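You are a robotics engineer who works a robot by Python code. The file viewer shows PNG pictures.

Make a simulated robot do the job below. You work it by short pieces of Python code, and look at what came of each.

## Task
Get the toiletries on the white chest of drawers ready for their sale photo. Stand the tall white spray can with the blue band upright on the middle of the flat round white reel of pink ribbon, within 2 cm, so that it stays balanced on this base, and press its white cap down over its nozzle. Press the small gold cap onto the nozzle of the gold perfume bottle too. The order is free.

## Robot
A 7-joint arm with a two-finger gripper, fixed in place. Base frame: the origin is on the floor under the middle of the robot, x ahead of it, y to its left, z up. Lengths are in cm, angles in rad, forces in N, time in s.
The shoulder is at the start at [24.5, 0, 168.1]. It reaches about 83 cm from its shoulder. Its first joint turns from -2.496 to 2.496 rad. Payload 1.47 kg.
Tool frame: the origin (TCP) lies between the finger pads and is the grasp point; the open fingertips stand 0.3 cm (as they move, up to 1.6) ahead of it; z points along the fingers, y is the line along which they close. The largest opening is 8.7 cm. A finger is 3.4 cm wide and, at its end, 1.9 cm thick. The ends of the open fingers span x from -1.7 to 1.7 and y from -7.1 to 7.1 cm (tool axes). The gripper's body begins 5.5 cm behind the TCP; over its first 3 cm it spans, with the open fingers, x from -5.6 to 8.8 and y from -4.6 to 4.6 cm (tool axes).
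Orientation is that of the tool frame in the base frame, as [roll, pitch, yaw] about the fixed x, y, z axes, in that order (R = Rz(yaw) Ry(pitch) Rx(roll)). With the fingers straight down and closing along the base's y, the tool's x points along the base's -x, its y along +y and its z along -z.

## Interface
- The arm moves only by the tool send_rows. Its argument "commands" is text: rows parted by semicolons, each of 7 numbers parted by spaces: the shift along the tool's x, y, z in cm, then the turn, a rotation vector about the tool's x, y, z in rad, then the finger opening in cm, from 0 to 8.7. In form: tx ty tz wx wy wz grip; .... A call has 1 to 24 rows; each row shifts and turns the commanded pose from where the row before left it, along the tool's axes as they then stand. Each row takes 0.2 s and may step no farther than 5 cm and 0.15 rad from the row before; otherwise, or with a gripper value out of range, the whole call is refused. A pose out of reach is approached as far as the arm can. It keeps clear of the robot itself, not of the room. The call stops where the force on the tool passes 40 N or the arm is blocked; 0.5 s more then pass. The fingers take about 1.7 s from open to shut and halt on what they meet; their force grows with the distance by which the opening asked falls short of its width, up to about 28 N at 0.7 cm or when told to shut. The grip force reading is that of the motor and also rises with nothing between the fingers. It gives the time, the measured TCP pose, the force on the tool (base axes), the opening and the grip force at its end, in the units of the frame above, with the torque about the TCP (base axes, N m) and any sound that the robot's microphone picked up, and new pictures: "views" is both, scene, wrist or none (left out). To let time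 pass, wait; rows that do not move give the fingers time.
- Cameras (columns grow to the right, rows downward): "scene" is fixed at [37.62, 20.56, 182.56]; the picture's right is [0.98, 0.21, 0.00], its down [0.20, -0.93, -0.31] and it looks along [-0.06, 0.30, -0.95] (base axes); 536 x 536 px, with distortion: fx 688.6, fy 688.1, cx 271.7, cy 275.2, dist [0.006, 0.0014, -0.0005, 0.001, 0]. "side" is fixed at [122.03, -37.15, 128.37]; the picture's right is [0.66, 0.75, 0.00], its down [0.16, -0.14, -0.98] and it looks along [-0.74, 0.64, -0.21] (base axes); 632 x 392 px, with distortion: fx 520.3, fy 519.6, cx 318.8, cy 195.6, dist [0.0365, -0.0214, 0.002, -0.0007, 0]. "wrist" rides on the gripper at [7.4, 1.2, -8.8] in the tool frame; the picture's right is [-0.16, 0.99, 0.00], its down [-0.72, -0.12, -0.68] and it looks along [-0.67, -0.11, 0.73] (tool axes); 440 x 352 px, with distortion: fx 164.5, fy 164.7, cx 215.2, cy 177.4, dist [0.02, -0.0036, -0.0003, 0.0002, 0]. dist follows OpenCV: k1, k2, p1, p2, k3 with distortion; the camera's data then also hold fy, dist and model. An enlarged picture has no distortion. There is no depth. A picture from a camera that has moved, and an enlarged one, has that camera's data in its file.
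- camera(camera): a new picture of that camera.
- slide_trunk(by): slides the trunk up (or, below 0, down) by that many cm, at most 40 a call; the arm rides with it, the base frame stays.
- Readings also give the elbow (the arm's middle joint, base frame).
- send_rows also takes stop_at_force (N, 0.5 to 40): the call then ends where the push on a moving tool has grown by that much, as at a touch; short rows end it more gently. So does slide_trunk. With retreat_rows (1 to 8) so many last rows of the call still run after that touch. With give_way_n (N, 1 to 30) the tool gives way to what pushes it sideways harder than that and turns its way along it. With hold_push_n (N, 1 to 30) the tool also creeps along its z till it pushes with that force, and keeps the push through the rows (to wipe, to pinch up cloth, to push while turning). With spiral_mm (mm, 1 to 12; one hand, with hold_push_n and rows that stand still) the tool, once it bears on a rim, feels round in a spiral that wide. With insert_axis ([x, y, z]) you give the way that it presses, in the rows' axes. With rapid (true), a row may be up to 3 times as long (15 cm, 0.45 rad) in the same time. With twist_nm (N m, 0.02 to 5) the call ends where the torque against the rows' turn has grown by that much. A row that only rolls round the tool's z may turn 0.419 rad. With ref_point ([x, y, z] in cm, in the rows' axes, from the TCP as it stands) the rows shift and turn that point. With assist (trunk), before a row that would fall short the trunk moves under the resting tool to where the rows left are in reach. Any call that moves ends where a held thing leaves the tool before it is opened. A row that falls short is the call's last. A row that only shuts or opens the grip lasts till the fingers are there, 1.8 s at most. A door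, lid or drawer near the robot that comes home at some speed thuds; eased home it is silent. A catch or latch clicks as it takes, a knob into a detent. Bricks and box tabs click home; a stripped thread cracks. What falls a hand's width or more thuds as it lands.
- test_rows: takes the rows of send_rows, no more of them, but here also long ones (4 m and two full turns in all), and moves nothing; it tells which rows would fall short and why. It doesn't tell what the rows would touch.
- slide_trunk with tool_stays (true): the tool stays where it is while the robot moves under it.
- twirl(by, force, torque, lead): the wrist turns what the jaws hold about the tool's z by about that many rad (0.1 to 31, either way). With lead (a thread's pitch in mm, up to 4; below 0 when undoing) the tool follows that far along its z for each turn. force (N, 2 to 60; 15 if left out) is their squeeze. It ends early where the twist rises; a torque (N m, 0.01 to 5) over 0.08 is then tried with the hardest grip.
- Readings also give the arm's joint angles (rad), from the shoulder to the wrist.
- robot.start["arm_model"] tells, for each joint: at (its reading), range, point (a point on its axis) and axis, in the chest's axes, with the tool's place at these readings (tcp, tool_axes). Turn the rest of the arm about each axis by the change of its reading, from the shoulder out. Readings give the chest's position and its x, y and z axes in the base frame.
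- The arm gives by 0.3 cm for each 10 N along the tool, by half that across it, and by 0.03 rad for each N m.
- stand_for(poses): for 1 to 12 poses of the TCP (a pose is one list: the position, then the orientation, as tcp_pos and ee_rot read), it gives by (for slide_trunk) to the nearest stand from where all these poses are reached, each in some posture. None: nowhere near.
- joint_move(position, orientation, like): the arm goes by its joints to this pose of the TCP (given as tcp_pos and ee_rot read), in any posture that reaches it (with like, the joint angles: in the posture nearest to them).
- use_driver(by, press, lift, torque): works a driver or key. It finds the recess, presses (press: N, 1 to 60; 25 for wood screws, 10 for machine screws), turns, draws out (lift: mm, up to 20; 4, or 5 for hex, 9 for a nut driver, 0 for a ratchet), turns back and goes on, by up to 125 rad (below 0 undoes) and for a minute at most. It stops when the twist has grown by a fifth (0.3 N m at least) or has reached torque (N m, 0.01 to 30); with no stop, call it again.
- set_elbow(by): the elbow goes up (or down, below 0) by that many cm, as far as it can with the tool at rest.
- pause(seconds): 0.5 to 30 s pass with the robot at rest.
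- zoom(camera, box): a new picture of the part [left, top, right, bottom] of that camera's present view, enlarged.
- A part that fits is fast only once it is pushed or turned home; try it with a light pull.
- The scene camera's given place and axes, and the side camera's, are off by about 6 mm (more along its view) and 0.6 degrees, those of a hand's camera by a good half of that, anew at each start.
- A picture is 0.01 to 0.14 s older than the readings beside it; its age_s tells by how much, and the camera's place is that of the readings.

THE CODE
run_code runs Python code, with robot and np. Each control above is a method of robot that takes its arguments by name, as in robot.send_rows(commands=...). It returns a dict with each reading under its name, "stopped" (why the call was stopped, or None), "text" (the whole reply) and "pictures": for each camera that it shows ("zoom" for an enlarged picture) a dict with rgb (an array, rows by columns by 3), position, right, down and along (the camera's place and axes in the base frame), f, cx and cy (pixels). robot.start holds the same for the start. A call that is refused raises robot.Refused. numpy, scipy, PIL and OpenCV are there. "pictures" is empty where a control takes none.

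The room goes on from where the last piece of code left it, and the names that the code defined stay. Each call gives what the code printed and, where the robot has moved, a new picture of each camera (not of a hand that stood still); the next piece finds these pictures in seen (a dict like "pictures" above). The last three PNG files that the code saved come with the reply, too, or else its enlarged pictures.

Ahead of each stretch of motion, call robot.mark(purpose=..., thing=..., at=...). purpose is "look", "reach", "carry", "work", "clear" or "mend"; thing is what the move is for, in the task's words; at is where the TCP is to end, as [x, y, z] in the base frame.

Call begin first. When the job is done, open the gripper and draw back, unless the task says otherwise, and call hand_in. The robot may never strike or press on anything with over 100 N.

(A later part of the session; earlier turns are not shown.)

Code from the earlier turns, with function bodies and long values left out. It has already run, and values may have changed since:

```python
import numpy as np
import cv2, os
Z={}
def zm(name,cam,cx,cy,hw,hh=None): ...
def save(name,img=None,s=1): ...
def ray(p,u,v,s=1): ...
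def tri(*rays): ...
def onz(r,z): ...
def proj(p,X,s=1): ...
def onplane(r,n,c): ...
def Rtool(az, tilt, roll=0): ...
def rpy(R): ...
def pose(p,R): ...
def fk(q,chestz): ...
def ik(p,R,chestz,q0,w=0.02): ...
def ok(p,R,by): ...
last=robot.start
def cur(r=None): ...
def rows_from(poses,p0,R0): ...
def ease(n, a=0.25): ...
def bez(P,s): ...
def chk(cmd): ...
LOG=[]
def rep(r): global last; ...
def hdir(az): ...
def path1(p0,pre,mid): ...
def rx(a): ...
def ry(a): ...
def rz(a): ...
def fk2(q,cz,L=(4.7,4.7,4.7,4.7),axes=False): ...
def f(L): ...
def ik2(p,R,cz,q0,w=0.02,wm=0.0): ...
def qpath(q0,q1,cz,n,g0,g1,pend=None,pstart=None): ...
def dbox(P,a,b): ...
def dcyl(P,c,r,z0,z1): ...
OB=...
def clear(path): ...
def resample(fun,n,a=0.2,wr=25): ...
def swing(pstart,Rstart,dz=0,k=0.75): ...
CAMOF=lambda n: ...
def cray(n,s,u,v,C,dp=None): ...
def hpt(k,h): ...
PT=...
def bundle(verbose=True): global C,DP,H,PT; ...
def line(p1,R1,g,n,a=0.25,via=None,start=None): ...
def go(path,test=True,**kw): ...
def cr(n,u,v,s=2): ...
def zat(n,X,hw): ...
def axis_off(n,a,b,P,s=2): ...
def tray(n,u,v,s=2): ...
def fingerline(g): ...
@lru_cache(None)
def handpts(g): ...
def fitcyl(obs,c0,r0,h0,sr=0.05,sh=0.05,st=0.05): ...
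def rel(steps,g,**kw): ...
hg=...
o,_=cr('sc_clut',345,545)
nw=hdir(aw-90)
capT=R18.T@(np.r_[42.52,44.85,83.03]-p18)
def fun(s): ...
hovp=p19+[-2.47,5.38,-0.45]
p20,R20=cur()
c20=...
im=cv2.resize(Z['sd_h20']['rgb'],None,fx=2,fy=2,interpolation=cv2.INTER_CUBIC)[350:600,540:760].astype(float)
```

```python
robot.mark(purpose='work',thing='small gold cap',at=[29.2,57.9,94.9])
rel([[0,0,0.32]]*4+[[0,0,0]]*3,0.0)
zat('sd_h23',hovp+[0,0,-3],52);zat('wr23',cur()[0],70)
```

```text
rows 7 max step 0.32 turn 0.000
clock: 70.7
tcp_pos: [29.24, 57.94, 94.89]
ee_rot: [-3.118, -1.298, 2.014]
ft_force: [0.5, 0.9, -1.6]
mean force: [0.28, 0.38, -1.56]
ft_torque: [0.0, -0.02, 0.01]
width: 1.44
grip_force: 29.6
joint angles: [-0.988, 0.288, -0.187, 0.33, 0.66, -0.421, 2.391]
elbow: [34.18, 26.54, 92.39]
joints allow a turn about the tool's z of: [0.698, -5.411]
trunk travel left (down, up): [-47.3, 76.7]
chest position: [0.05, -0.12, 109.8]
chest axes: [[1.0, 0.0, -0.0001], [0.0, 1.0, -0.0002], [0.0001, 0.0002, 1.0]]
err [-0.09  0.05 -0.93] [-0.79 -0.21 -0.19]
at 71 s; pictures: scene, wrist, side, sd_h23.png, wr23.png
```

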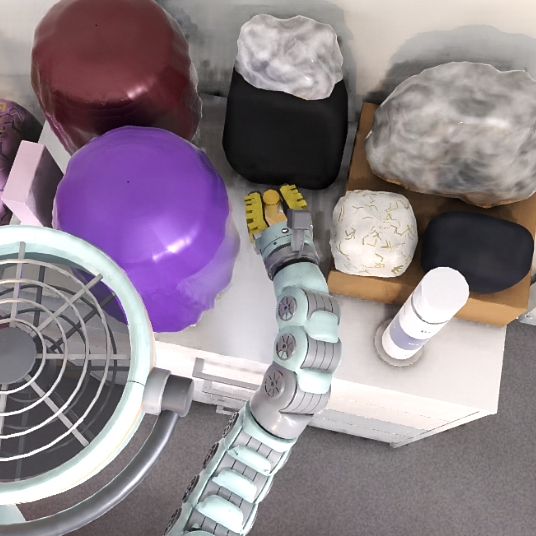

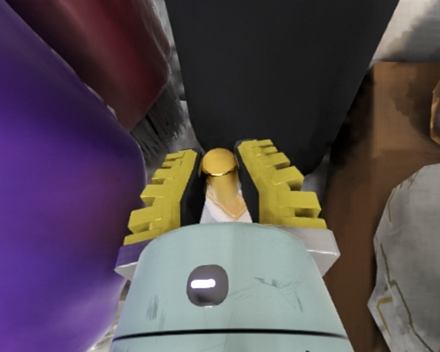

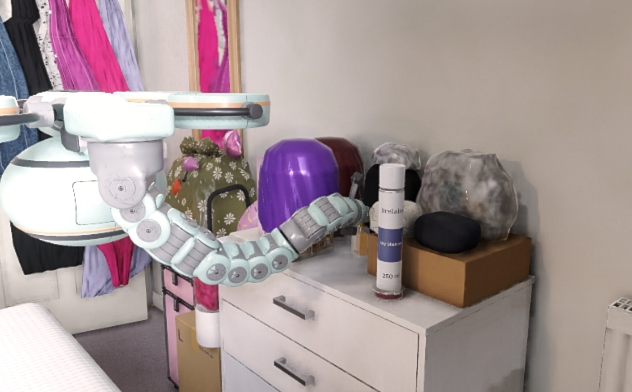

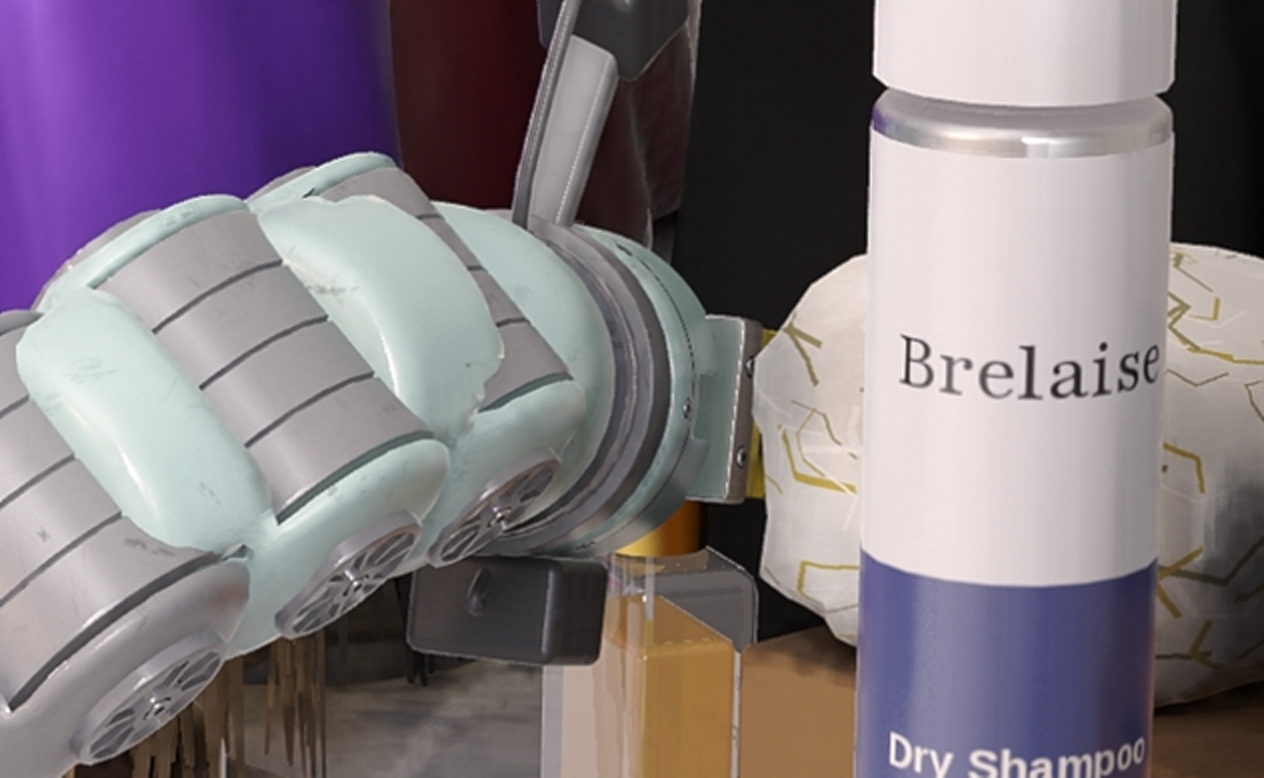

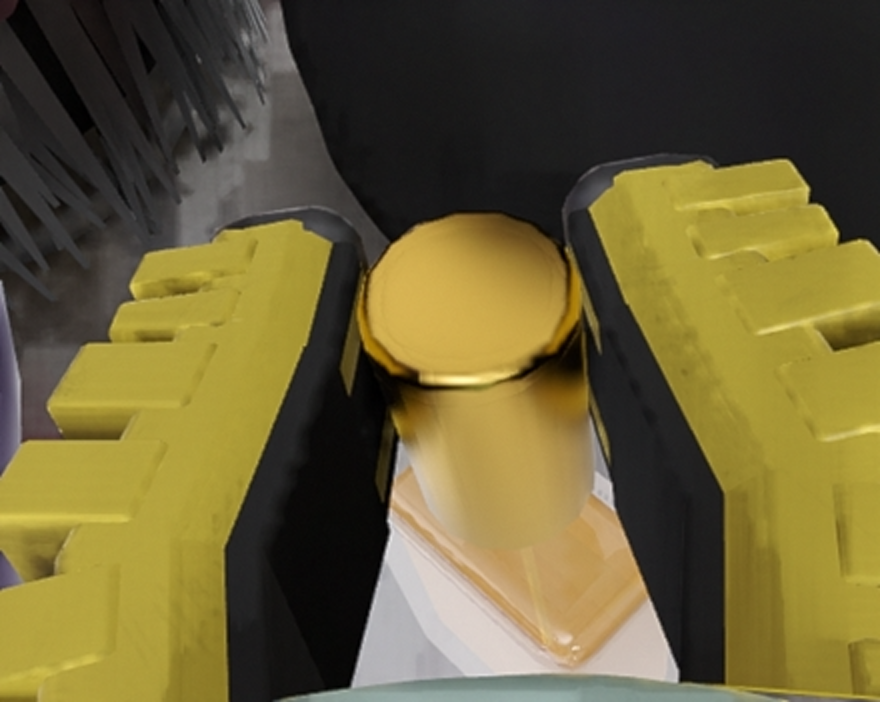

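```python
robot.mark(purpose='carry',thing='gold perfume bottle',at=[29.2,57.9,94.55])
rel([[0,0,-0.16],[0,0,-0.12],[0,0,-0.1],[0,0,0],[0,0,0]],0.0,views='none')
assert last['mean force'][2]>-0.9
p24,R24=cur();end=np.array([36.3,37.5,99.5])
def fun(s):
    p=bez([p24,p24-hdir(116)*8+[0,0,2.8],end],s);return p,R24,(3.4 if p[1]>41 else 7.0)
pa=[(p24,R24,3.4)]+resample(fun,13)
for x in pa: print(x[0],x[2],'wigplane %.1f'%((x[0]+handpts(x[2])@x[1].T-o)@nw).min(),end=' ');clear([x])
assert min(OB[k](p+handpts(g)@R.T).min() for p,R,g in pa for k in ('pouch','box','can'))>0.9
robot.mark(purpose='clear',thing='small gold cap',at=end.tolist())
go(pa)
zat('sd_end',[45,48,97],110);zm('sc_end','scene',360,285,125);save('sc_end',s=2);zat('sd_endp',[29.2,58,90],52)
```

```text
rows 5 max step 0.16 turn 0.000
clock: 71.8
tcp_pos: [29.31, 57.91, 94.57]
ee_rot: [-3.119, -1.301, 2.014]
ft_force: [0.9, -1.1, 0.8]
mean force: [0.26, -1.13, 0.96]
ft_torque: [0.05, 0.08, 0.02]
width: 1.51
grip_force: 30.4
joint angles: [-0.986, 0.286, -0.187, 0.328, 0.663, -0.419, 2.381]
elbow: [34.15, 26.55, 92.16]
joints allow a turn about the tool's z of: [0.698, -5.411]
trunk travel left (down, up): [-47.3, 76.7]
chest position: [0.06, -0.1, 109.81]
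chest axes: [[1.0, 0.0, 0.0], [0.0, 1.0, 0.0], [0.0, 0.0, 1.0]]
err [ 0.07 -0.03  0.06] [ 0.16  0.06 -0.06]
[29.31 57.91 94.57] 3.4 wigplane 0.6 {'chest': (7.9, 0), 'box': (3.2, 0), 'pouch': (1.6, 0), 'wig': (0.3, 0), 'bag': (2.8, 0), 'perf': (1.1, 0), 'can': (7.3, 0)}
[29.59 57.33 94.79] 3.4 wigplane 0.6 {'box': (3.1, 0), 'pouch': (1.7, 0), 'wig': (0.3, 0), 'bag': (3.4, 0), 'perf': (1.3, 0), 'can': (7.1, 0)}
[30.16 56.08 95.24] 3.4 wigplane 0.8 {'box': (3.0, 0), 'pouch': (1.5, 0), 'wig': (0.4, 0), 'bag': (4.6, 0), 'perf': (1.8, 0), 'can': (6.7, 0)}
[30.91 54.32 95.81] 3.4 wigplane 0.9 {'box': (2.8, 0), 'pouch': (1.3, 0), 'wig': (0.5, 0), 'bag': (6.4, 0), 'perf': (2.4, 0), 'can': (6.6, 0)}
[31.61 52.53 96.34] 3.4 wigplane 1.0 {'box': (2.8, 0), 'pouch': (1.2, 0), 'wig': (0.7, 0), 'perf': (3.5, 0), 'can': (6.8, 0)}
[32.28 50.72 96.83] 3.4 wigplane 1.0 {'box': (2.9, 0), 'pouch': (1.2, 0), 'wig': (1.0, 0), 'perf': (5.0, 0), 'can': (7.0, 0)}
[32.92 48.89 97.28] 3.4 wigplane 1.0 {'box': (3.1, 0), 'pouch': (1.4, 0), 'wig': (1.3, 0), 'perf': (6.6, 0), 'can': (7.6, 0)}
[33.53 47.04 97.7 ] 3.4 wigplane 1.0 {'box': (3.5, 0), 'pouch': (1.9, 0), 'wig': (1.8, 0)}
[34.12 45.18 98.1 ] 3.4 wigplane 0.9 {'box': (4.1, 0), 'pouch': (2.6, 0), 'wig': (2.5, 0)}
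[34.68 43.31 98.48] 3.4 wigplane 0.9 {'box': (5.3, 0), 'pouch': (3.5, 0), 'wig': (3.5, 0)}
[35.23 41.42 98.83] 3.4 wigplane 0.8 {'box': (6.8, 0), 'pouch': (4.7, 0), 'wig': (4.6, 0)}
[35.75 39.53 99.16] 7.0 wigplane -1.7 {'pouch': (6.1, 0), 'wig': (5.6, 0), 'can': (7.1, 0)}
[36.13 38.15 99.39] 7.0 wigplane -1.8 {'pouch': (7.5, 0), 'wig': (6.7, 0), 'can': (7.1, 0)}
[36.3 37.5 99.5] 7.0 wigplane -1.9 {'wig': (7.3, 0), 'can': (7.2, 0)}
rows 14 max step 1.99 turn 0.000
clock: 75.7
tcp_pos: [36.45, 37.58, 99.46]
ee_rot: [-3.117, -1.305, 2.018]
ft_force: [0.1, 0.6, -0.2]
ft_torque: [0.01, -0.01, 0.01]
width: 7.11
grip_force: 2.8
joint angles: [-0.564, 0.176, -0.131, 0.569, 1.182, -0.653, 2.758]
elbow: [41.44, 14.61, 90.01]
joints allow a turn about the tool's z of: [0.175, -5.76]
trunk travel left (down, up): [-47.3, 76.7]
chest position: [0.05, -0.11, 109.81]
chest axes: [[1.0, 0.0, -0.0001], [0.0, 1.0, -0.0001], [0.0001, 0.0001, 1.0]]
err [ 0.15  0.08 -0.04] [0.19 0.13 0.34]
at 76 s; pictures: scene, wrist, side, sd_end.png, sc_end.png, sd_endp.png
```

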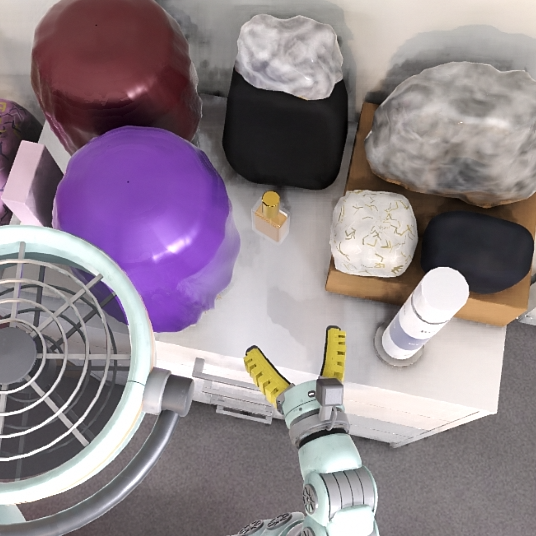

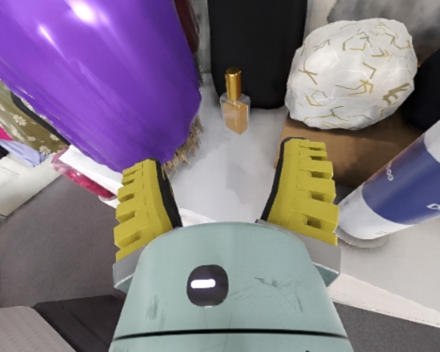

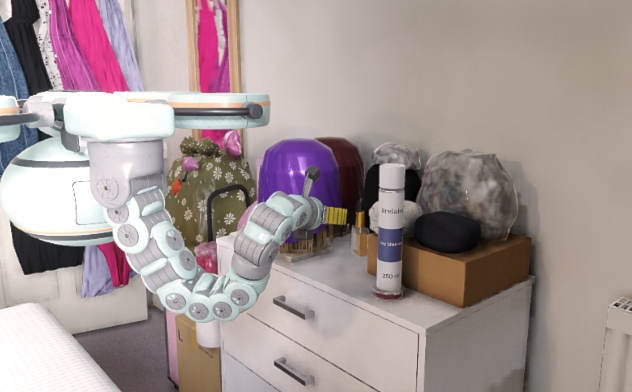

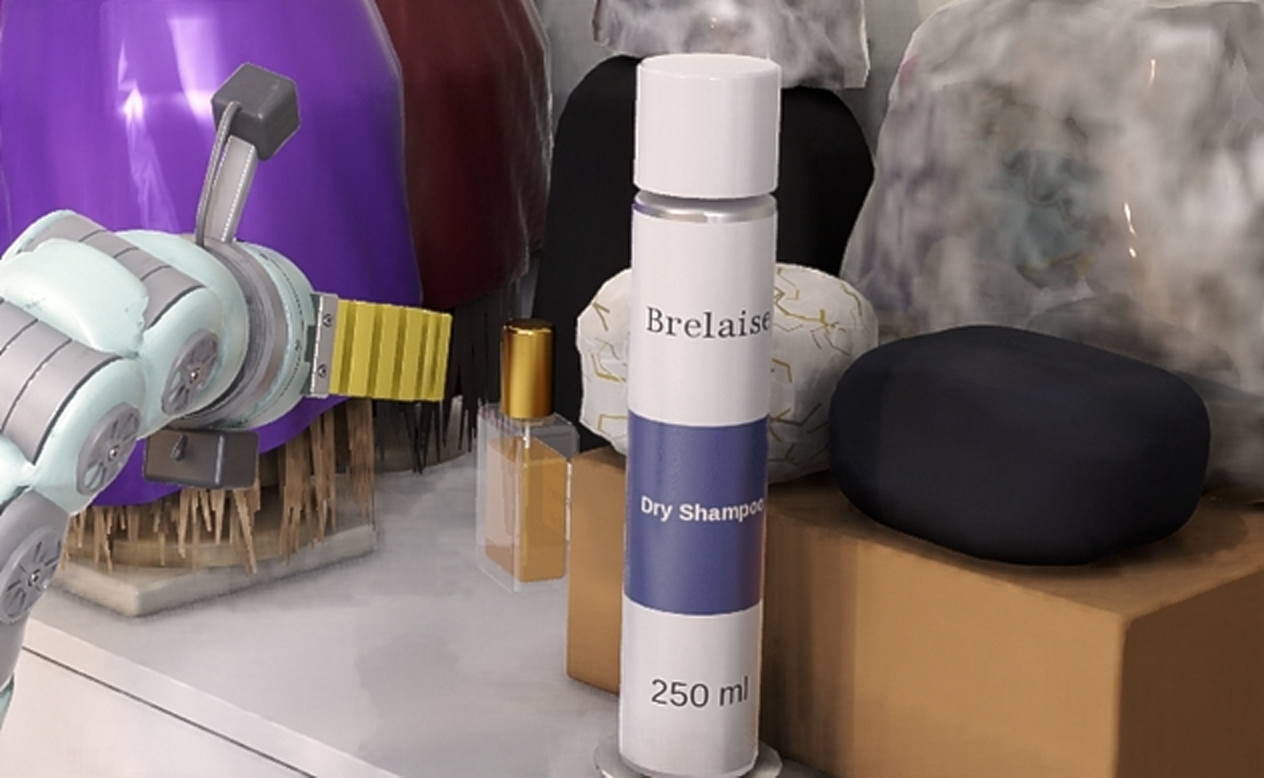

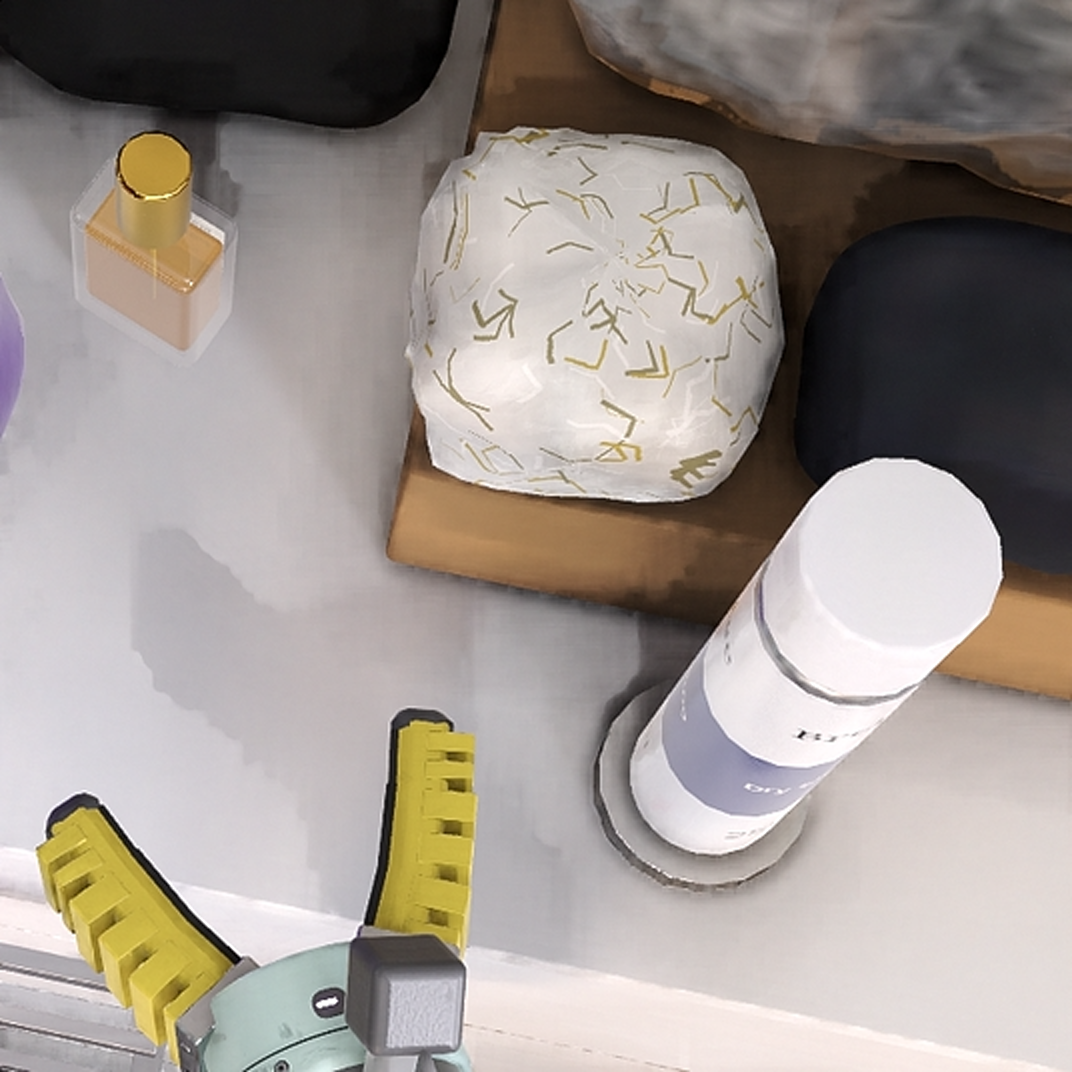

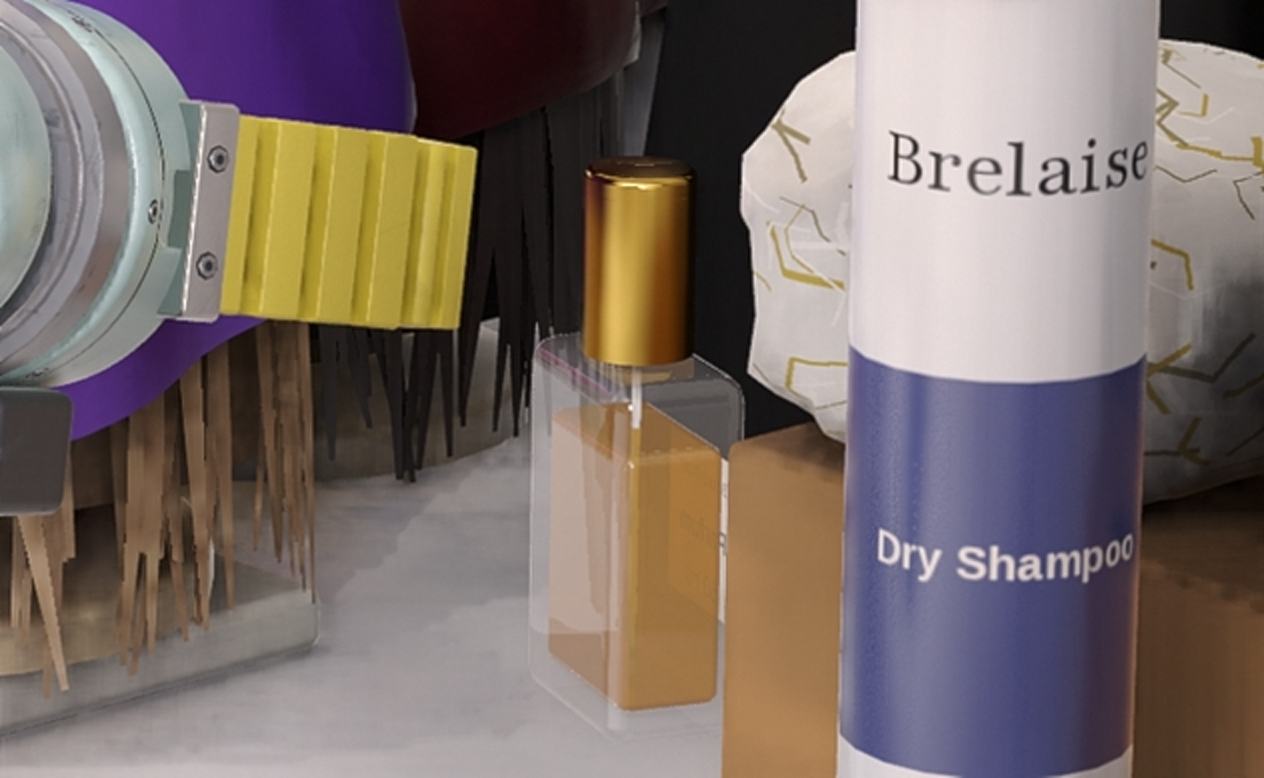

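```python
X,_=tri(cr('sc_end',900,554),cr('sd_end',709,66));print('white cap top',X,'off reel centre',X[:2]-PT['reel'][:2])
print('can foot off reel centre',axis_off('sd_end',(620,735),(759,740),PT['reel'])[0],'reel now',axis_off('sd_end',(595,757),(781,765),PT['reel'])[0])
X,_=tri(cr('sc_end',155,164),cr('sd_endp',641,170));print('gold cap top',X,'off start nozzle',X[:2]-PT['noz_perf'][:2])
print([l for r in LOG for l in r['text'].split('\n') if 'heard' in l])
```

```text
white cap top [ 51.04  44.67 111.46] off reel centre [-0.01  0.01]
can foot off reel centre 0.033300282140816574 reel now -0.0022824733885021993
gold cap top [29.16 58.02 95.47] off start nozzle [-0.    0.04]
['heard: snap', 'heard: snap']
at 76 s; pictures: none, as the robot has not moved
```

Request:
hand_in()

```text
Handed in.
```

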